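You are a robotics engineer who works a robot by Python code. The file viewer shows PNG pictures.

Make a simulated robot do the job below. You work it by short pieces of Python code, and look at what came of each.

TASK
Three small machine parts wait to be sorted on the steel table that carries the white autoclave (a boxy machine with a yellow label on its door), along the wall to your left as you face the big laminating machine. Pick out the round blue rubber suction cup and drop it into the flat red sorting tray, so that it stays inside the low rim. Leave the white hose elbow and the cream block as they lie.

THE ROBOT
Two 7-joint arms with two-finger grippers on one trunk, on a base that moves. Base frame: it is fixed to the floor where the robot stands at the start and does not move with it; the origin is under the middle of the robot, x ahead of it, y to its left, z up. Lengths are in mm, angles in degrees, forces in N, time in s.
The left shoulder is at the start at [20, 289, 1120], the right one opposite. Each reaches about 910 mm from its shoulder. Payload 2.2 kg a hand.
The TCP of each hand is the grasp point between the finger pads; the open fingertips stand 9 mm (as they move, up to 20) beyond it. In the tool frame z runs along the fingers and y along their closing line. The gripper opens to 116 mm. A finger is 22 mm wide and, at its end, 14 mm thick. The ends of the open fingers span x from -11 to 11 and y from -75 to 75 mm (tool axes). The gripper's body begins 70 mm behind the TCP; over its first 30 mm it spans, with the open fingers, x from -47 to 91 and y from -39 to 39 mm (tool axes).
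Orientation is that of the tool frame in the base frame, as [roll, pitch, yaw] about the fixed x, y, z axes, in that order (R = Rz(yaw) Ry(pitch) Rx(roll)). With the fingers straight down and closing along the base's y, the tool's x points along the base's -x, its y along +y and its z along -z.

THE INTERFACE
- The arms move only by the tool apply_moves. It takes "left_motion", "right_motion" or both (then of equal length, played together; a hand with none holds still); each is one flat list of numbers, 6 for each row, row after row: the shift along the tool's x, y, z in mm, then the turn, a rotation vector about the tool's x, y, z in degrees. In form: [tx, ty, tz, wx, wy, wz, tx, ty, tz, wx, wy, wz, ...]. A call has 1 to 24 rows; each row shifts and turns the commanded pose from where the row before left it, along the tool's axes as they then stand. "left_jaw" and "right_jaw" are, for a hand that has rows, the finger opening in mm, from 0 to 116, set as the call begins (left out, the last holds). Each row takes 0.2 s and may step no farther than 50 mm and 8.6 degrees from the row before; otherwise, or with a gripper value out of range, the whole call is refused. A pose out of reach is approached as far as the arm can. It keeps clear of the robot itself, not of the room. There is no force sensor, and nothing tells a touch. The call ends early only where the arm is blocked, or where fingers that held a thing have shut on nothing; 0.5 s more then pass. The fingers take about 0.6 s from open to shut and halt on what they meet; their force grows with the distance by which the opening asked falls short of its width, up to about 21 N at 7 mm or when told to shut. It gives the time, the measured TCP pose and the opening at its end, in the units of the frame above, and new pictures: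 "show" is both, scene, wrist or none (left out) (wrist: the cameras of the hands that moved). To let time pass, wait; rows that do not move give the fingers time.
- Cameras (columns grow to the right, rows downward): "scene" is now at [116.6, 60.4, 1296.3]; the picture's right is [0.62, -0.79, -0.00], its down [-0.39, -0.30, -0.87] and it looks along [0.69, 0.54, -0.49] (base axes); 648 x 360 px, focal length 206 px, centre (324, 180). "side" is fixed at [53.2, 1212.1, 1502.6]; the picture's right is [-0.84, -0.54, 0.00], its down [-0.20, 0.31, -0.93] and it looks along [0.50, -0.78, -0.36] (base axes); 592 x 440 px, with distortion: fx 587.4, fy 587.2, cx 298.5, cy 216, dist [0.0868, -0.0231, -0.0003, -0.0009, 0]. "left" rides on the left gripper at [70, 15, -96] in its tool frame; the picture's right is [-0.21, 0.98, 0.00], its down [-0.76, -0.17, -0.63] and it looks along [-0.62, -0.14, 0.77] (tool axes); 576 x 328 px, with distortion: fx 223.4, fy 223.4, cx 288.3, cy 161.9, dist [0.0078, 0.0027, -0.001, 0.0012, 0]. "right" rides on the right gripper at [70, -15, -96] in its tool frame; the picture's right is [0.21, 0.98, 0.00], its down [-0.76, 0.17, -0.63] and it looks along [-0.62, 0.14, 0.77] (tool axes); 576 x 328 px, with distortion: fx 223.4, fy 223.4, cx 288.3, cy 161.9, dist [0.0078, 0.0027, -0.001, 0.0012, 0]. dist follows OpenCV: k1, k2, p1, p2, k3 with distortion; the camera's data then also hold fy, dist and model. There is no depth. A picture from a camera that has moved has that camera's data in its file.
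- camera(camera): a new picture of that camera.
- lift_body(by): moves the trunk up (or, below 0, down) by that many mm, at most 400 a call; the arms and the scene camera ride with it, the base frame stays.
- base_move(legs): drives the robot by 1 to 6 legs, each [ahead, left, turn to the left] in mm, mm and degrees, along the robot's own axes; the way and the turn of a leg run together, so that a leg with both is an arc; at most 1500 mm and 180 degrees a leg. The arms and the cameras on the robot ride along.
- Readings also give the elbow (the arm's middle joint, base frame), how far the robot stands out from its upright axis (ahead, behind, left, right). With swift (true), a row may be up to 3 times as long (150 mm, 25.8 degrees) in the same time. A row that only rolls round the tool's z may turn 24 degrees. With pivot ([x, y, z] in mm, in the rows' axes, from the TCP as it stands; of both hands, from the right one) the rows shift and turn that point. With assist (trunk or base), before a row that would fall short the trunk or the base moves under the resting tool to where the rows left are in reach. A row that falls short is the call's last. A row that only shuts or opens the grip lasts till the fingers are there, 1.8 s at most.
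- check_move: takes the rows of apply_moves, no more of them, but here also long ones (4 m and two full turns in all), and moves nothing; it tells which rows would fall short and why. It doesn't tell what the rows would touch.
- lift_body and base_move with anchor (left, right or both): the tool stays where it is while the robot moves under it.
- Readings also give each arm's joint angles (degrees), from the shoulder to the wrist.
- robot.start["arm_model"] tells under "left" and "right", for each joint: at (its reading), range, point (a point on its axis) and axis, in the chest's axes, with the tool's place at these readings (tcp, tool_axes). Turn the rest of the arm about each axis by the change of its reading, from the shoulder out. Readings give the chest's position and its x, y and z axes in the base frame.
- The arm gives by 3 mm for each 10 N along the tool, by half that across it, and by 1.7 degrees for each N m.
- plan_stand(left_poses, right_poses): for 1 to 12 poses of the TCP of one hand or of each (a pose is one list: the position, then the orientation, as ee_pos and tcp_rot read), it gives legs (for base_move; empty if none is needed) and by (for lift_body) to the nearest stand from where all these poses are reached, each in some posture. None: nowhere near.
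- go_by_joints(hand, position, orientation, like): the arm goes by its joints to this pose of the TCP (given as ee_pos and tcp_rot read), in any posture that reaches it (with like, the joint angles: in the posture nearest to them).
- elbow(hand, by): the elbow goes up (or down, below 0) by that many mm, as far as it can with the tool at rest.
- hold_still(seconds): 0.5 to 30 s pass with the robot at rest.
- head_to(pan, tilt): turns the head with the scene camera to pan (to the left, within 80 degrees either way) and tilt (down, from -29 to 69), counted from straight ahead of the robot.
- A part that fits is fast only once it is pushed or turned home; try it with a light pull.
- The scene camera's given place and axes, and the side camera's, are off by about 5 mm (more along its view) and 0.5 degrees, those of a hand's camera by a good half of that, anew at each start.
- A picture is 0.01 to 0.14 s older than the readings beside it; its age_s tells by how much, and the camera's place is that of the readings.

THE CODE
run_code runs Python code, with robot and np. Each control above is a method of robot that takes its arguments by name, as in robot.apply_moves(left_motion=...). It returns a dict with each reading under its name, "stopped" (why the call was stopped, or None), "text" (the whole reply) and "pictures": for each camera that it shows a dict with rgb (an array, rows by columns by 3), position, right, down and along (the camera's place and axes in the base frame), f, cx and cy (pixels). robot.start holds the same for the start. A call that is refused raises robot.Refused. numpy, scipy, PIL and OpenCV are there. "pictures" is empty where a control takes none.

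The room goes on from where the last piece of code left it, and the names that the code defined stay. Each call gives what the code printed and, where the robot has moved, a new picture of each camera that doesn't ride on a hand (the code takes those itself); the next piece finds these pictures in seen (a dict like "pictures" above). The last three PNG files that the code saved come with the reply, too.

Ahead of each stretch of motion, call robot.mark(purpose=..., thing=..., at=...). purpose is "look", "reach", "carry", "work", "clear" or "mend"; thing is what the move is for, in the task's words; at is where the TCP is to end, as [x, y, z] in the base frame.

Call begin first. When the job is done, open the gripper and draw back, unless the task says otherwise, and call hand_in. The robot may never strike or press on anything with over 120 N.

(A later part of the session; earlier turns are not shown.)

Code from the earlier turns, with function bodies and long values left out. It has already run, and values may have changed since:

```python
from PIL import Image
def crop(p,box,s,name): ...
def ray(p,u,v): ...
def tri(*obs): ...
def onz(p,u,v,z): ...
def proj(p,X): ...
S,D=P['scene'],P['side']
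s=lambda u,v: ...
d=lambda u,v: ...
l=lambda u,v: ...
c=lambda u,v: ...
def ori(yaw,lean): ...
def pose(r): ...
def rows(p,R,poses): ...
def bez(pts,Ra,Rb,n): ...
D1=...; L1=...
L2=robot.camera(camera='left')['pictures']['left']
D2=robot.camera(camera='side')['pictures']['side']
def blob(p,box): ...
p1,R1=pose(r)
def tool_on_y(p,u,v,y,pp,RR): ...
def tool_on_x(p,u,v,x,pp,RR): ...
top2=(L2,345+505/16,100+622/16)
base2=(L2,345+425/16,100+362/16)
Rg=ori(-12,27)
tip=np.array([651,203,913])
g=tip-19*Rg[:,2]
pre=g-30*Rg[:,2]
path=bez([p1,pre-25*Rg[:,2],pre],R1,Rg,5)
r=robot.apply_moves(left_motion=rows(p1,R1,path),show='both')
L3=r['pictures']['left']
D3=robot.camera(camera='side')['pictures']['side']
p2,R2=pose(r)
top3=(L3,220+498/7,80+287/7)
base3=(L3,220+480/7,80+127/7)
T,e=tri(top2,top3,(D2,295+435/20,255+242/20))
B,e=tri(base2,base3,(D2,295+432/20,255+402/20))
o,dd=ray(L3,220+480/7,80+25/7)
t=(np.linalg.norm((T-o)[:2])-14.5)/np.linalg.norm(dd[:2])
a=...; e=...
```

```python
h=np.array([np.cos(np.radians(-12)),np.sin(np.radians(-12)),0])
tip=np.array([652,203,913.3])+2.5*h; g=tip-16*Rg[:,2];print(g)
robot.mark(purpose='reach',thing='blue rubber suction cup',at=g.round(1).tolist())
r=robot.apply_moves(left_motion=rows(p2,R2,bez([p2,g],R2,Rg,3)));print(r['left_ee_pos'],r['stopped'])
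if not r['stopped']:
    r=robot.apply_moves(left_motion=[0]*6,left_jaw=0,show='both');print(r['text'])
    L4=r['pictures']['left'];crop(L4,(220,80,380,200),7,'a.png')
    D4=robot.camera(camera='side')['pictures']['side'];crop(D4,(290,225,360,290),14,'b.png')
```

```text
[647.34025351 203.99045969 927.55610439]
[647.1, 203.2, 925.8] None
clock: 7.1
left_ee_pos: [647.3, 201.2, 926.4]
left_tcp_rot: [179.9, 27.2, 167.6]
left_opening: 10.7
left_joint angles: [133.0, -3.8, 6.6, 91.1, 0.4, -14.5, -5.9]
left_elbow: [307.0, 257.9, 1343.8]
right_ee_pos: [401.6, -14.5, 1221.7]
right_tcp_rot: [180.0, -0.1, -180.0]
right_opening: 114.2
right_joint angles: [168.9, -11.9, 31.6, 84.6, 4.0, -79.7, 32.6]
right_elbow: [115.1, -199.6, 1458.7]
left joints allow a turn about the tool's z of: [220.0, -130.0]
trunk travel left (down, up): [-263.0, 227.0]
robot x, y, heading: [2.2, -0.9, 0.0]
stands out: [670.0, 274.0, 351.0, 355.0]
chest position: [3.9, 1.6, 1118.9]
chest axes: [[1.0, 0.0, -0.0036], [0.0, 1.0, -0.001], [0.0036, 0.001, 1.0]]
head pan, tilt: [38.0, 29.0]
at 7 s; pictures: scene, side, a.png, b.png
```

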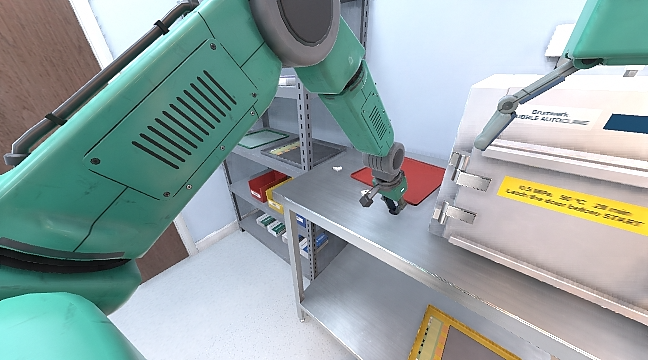

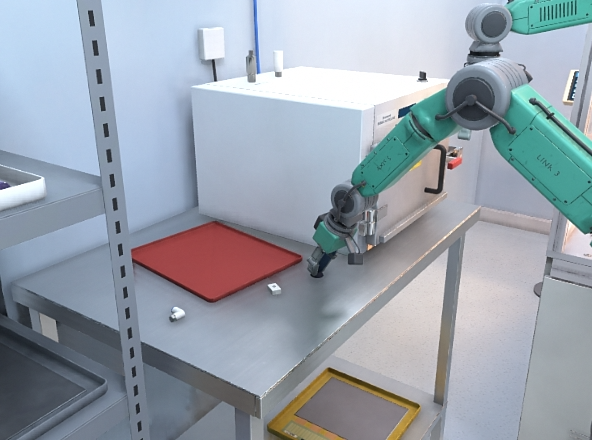

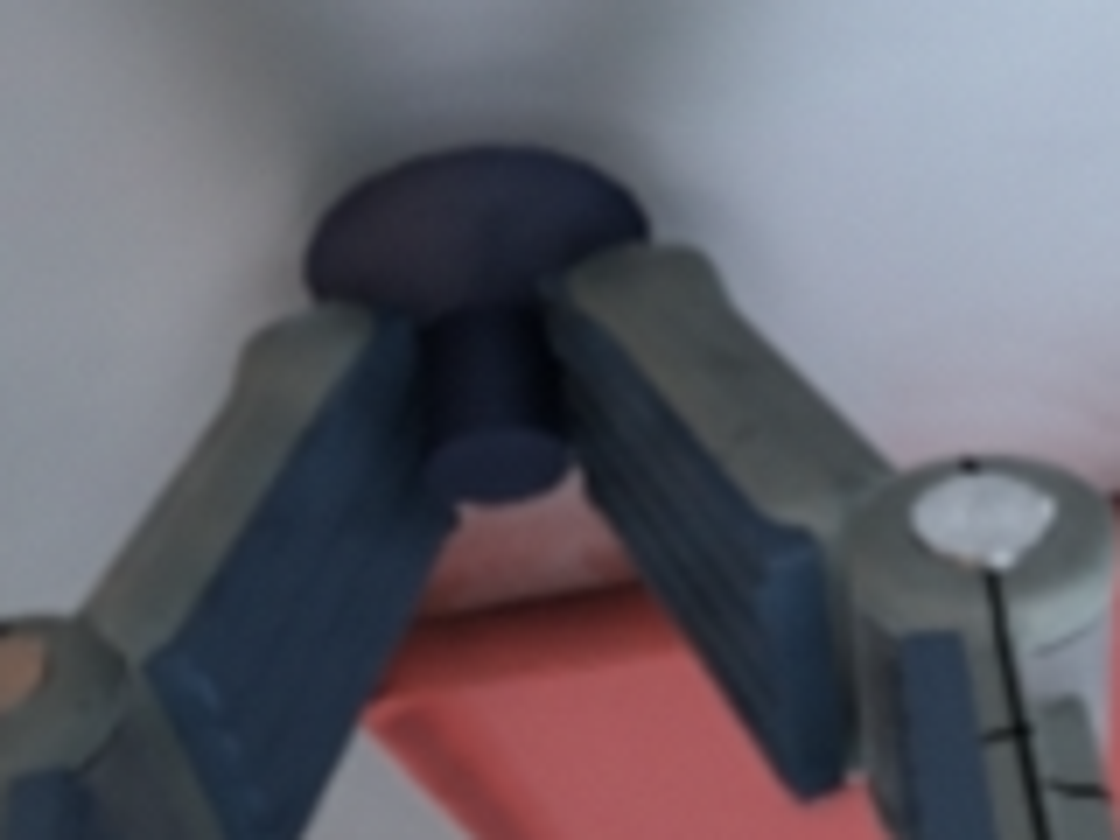

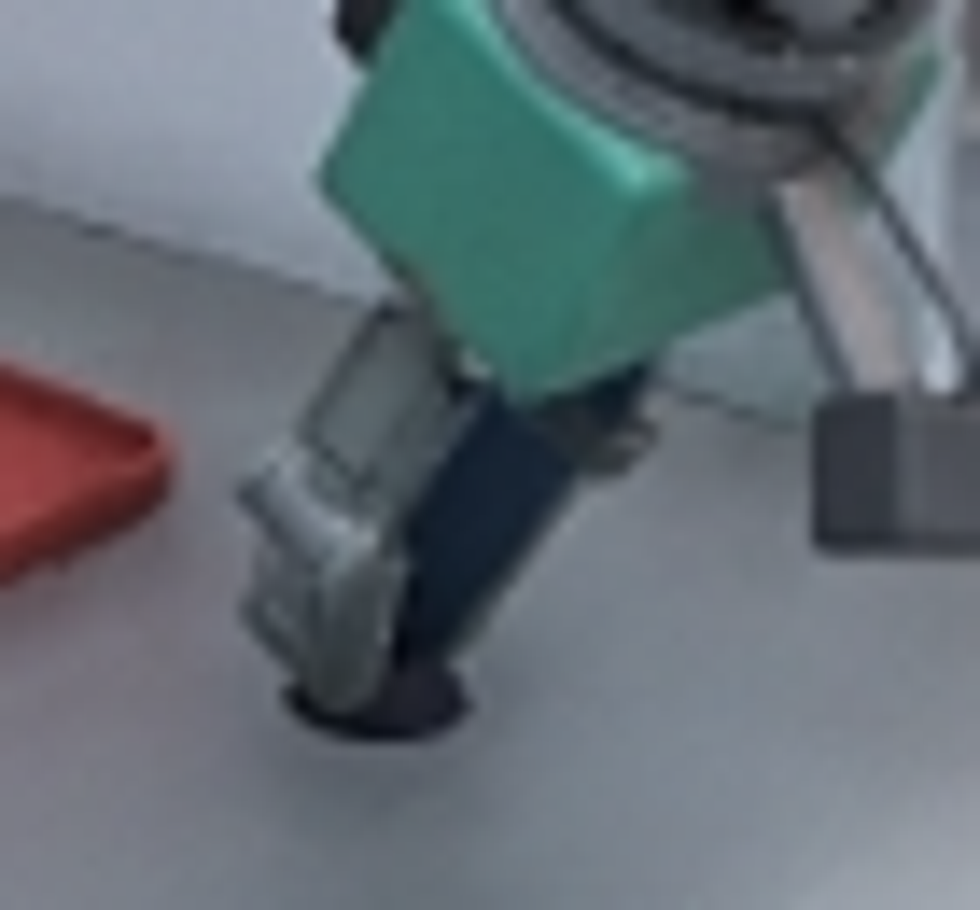

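```python
p3,R3=pose(r)
Rr=ori(-5,27);rel=np.array([806,255,934.])
path=bez([p3,p3+[0,0,70],rel+[-15,-4,65],rel],R3,Rr,9)
m=rows(p3,R3,path)
k=robot.check_move(left_motion=m);print(k['text'])
if 'every row' in k['text']:
    robot.mark(purpose='carry',thing='blue rubber suction cup to the red sorting tray',at=rel.tolist())
    r=robot.apply_moves(left_motion=m,show='both');print(r['text'])
    L5=r['pictures']['left'];crop(L5,(0,0,576,328),2,'a.png')
    D5=robot.camera(camera='side')['pictures']['side'];crop(D5,(170,200,330,320),6,'b.png')
```

```text
every row is in reach
clock: 10.2
left_ee_pos: [805.8, 257.3, 935.8]
left_tcp_rot: [179.8, 27.0, 175.1]
left_opening: 10.7
left_joint angles: [107.0, -1.7, 1.5, 34.4, 0.3, -45.4, -3.3]
left_elbow: [375.9, 276.5, 1193.0]
right_ee_pos: [401.8, -14.4, 1221.7]
right_tcp_rot: [180.0, -0.1, -180.0]
right_opening: 114.2
right_joint angles: [169.1, -11.8, 31.7, 84.7, 4.0, -79.7, 32.6]
right_elbow: [110.0, -201.1, 1462.0]
left joints allow a turn about the tool's z of: [180.0, -190.0]
trunk travel left (down, up): [-263.0, 227.0]
robot x, y, heading: [2.2, -0.9, 0.0]
stands out: [827.0, 274.0, 349.0, 355.0]
chest position: [4.9, 2.1, 1119.2]
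chest axes: [[1.0, 0.0, -0.0045], [0.0, 1.0, -0.0013], [0.0045, 0.0013, 1.0]]
head pan, tilt: [38.0, 29.0]
at 10 s; pictures: scene, side, a.png, b.png
```

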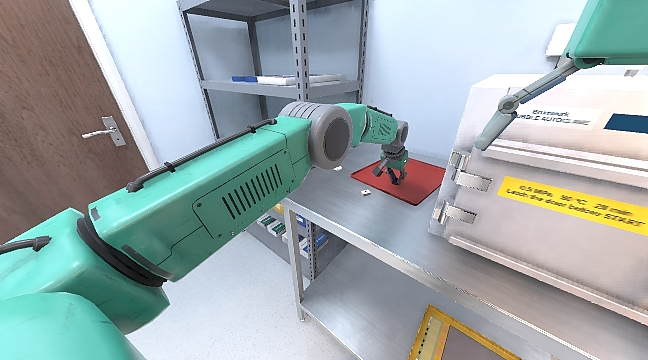

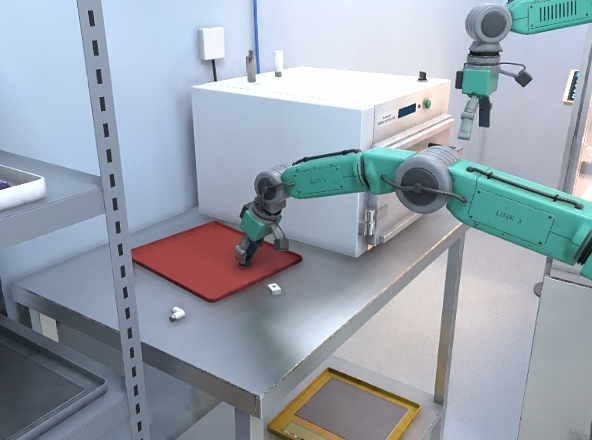

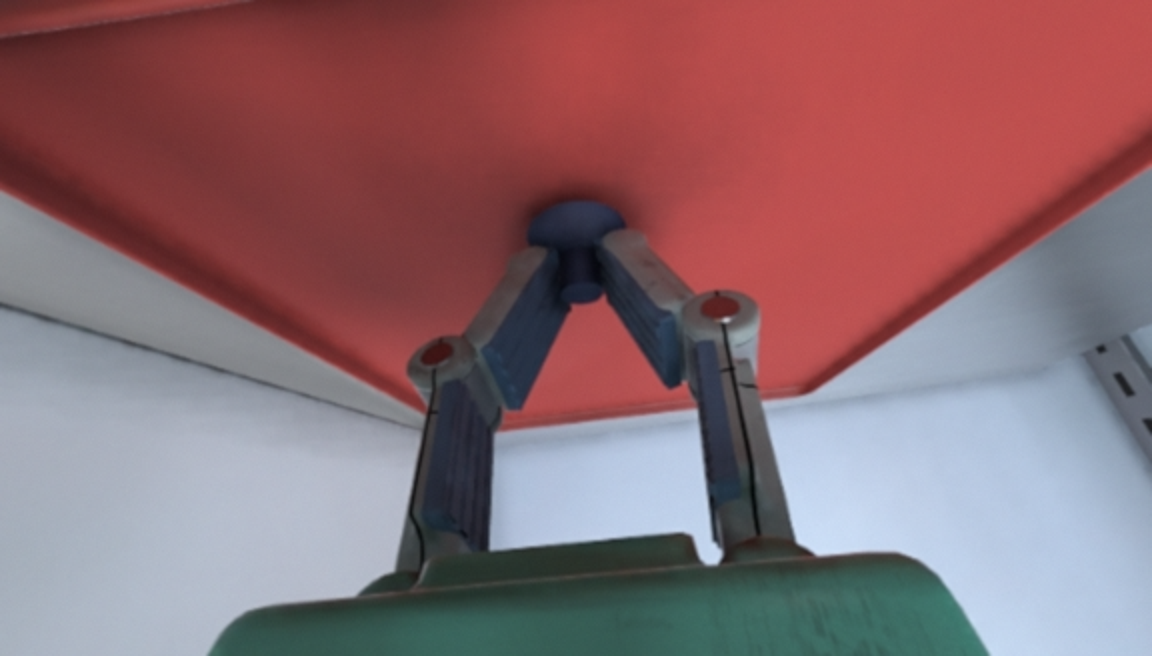

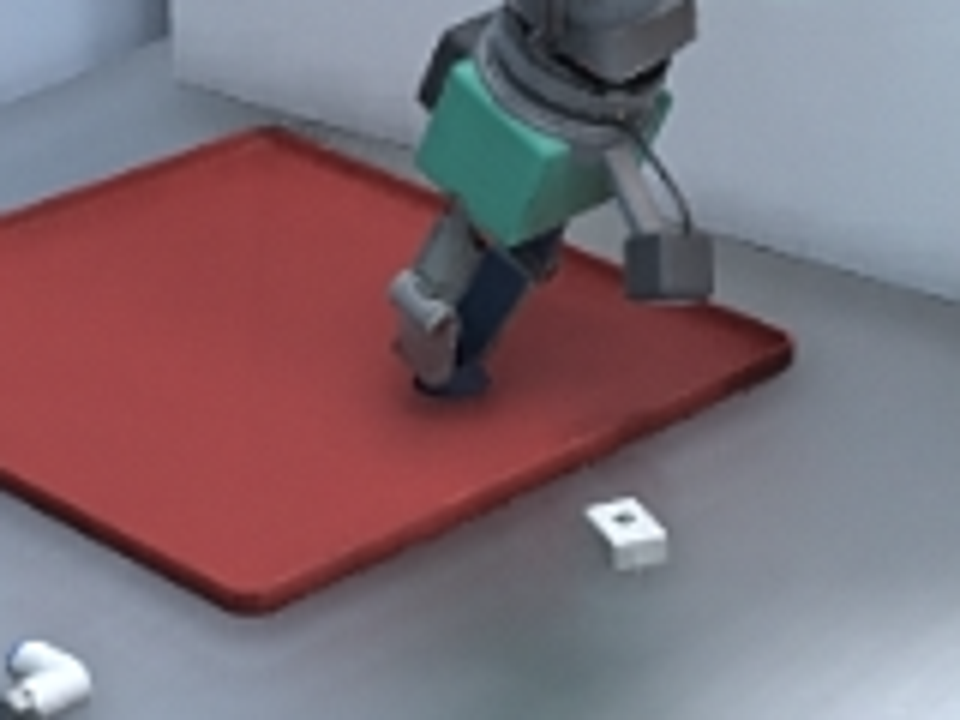

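```python
p4,R4=pose(r)
end=p4+[-120,15,140]
robot.mark(purpose='clear',thing='blue rubber suction cup',at=end.round(1).tolist())
r=robot.apply_moves(left_motion=[0]*6,left_jaw=50);print(r['left_opening'],r['stopped'])
r=robot.apply_moves(left_motion=rows(p4,R4,bez([p4,p4-80*R4[:,2],end],R4,R4,6)),show='both');print(r['text'])
L6=r['pictures']['left'];crop(L6,(0,0,576,328),2,'a.png')
D6=robot.camera(camera='side')['pictures']['side'];S6=robot.camera(camera='scene')['pictures']['scene']
a=np.vstack([np.asarray(x['rgb'])[200:340,120:400] for x in (D,D6)]);Image.fromarray(a).resize((1120,1120),Image.BICUBIC).save('b.png')
crop(S6,(310,130,470,260),6,'c.png')
```

```text
49.0 None
clock: 12.9
left_ee_pos: [683.2, 272.0, 1073.0]
left_tcp_rot: [180.0, 27.1, 175.2]
left_opening: 49.0
left_joint angles: [141.5, 0.2, 2.0, 78.2, 0.3, -36.0, -4.1]
left_elbow: [270.1, 286.5, 1383.4]
right_ee_pos: [401.9, -14.4, 1221.6]
right_tcp_rot: [180.0, -0.1, -180.0]
right_opening: 114.2
right_joint angles: [168.9, -11.8, 31.6, 84.6, 4.0, -79.7, 32.6]
right_elbow: [117.6, -198.7, 1461.1]
left joints allow a turn about the tool's z of: [200.0, -130.0]
trunk travel left (down, up): [-263.0, 227.0]
robot x, y, heading: [2.1, -0.9, 0.0]
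stands out: [707.0, 274.0, 348.0, 355.0]
chest position: [4.5, 2.0, 1118.6]
chest axes: [[1.0, 0.0, -0.0038], [0.0, 1.0, -0.0013], [0.0038, 0.0013, 1.0]]
head pan, tilt: [38.0, 29.0]
at 13 s; pictures: scene, side, a.png, b.png, c.png
```

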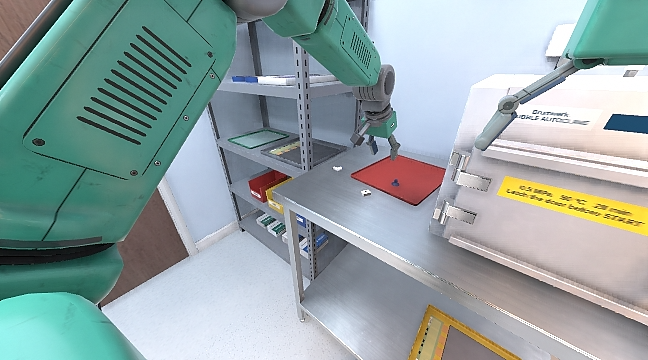

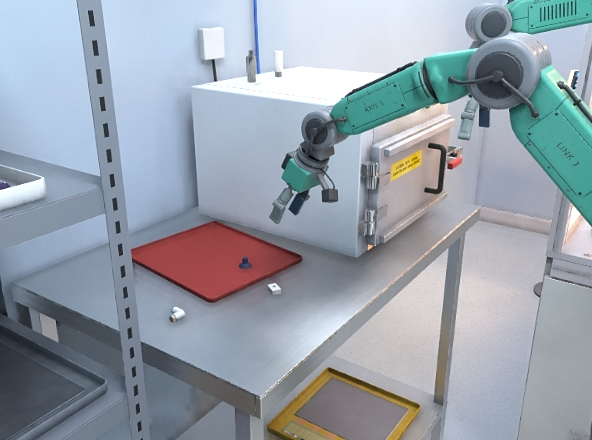

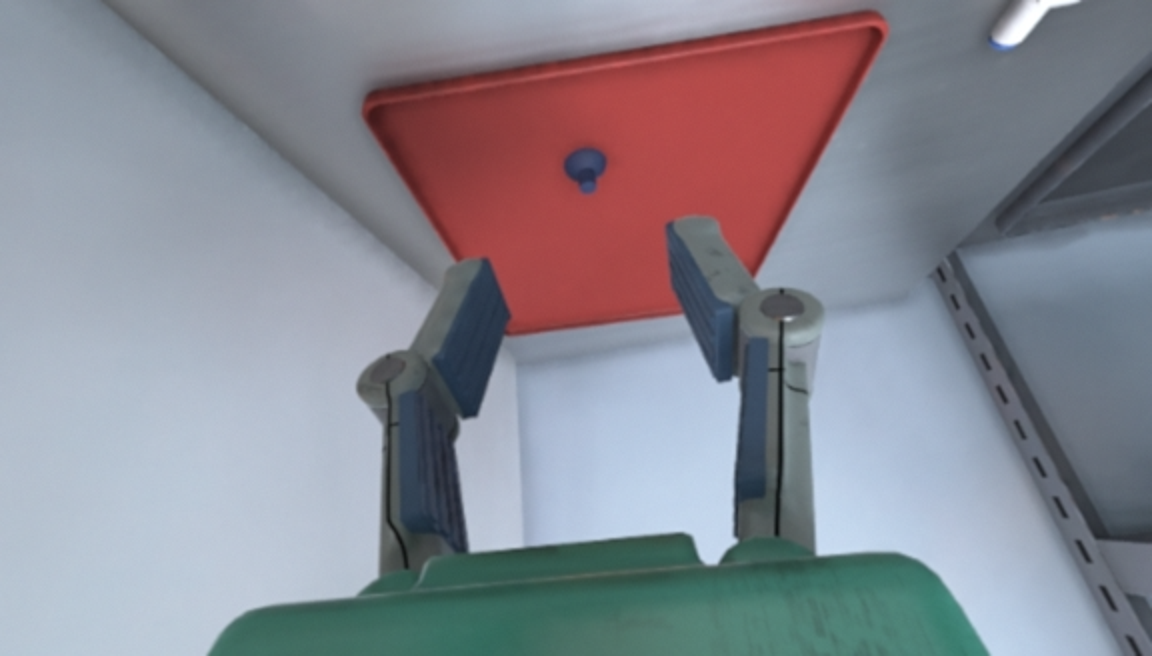

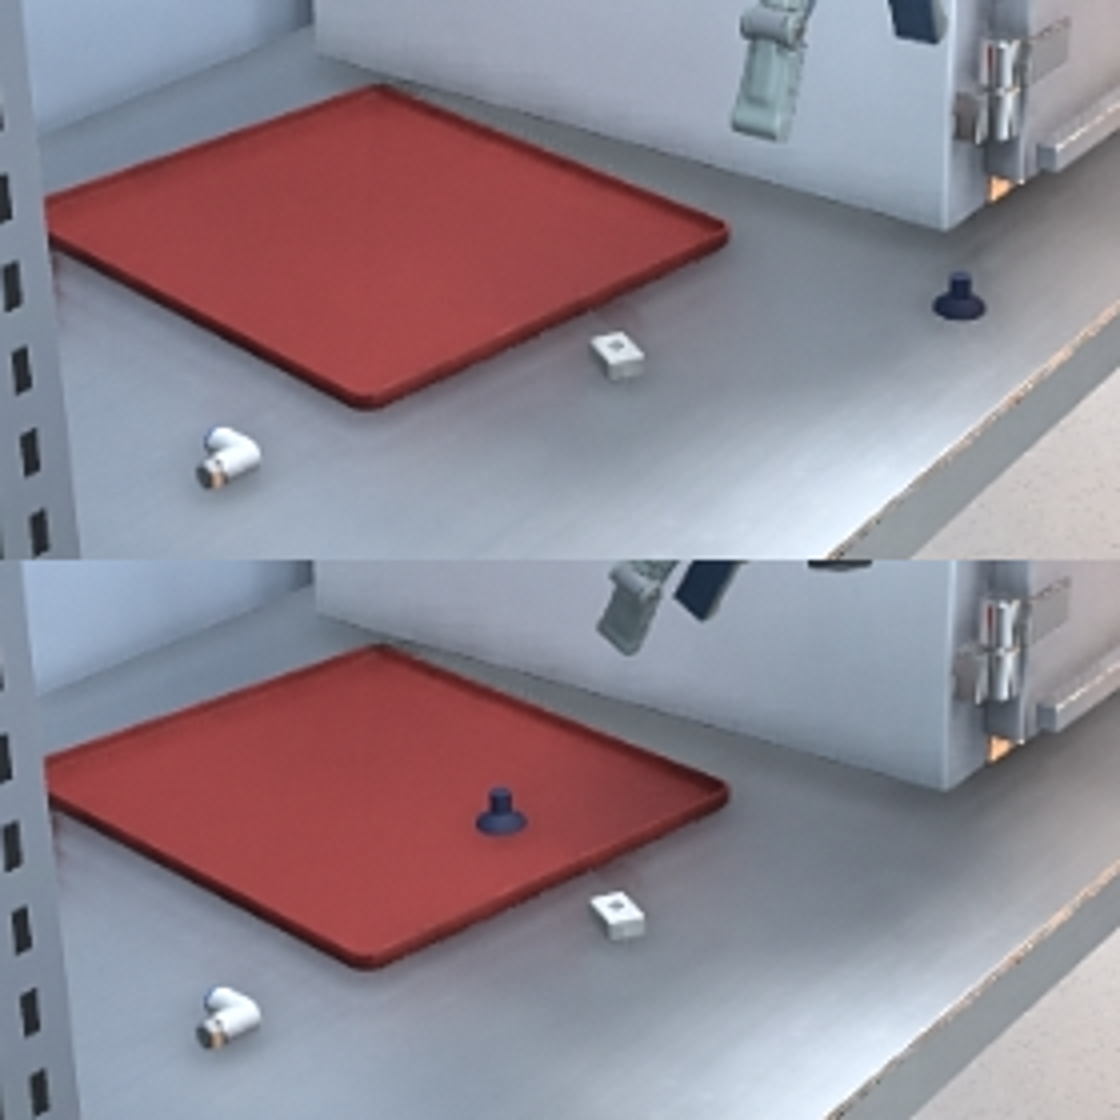

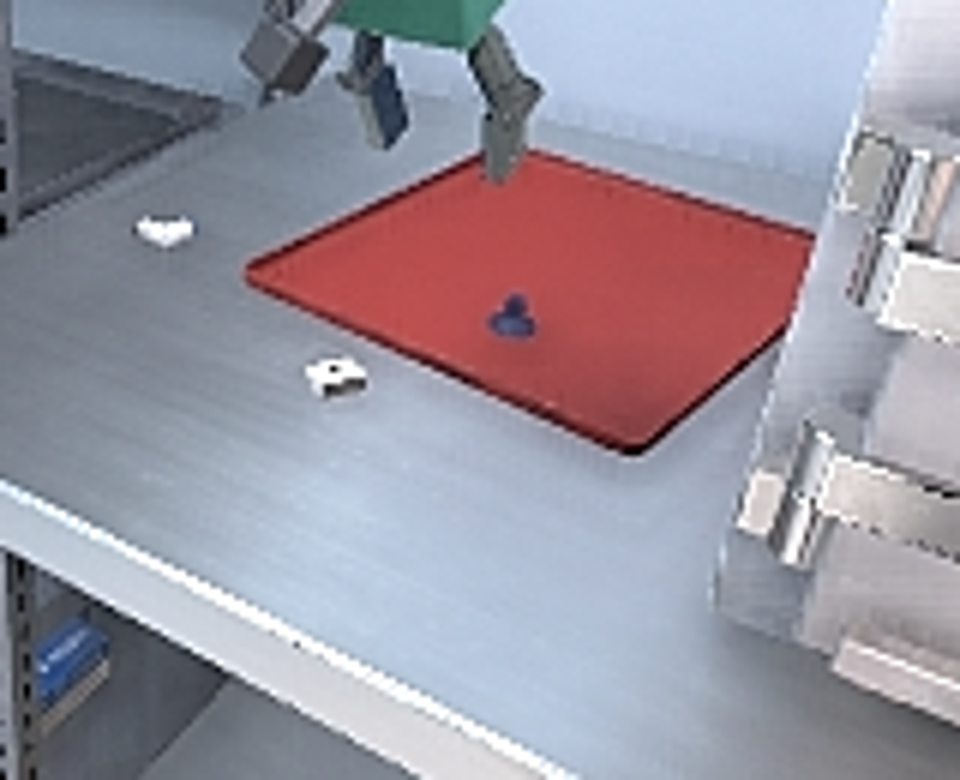

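Request:
hand_in()

```text
Handed in.
```

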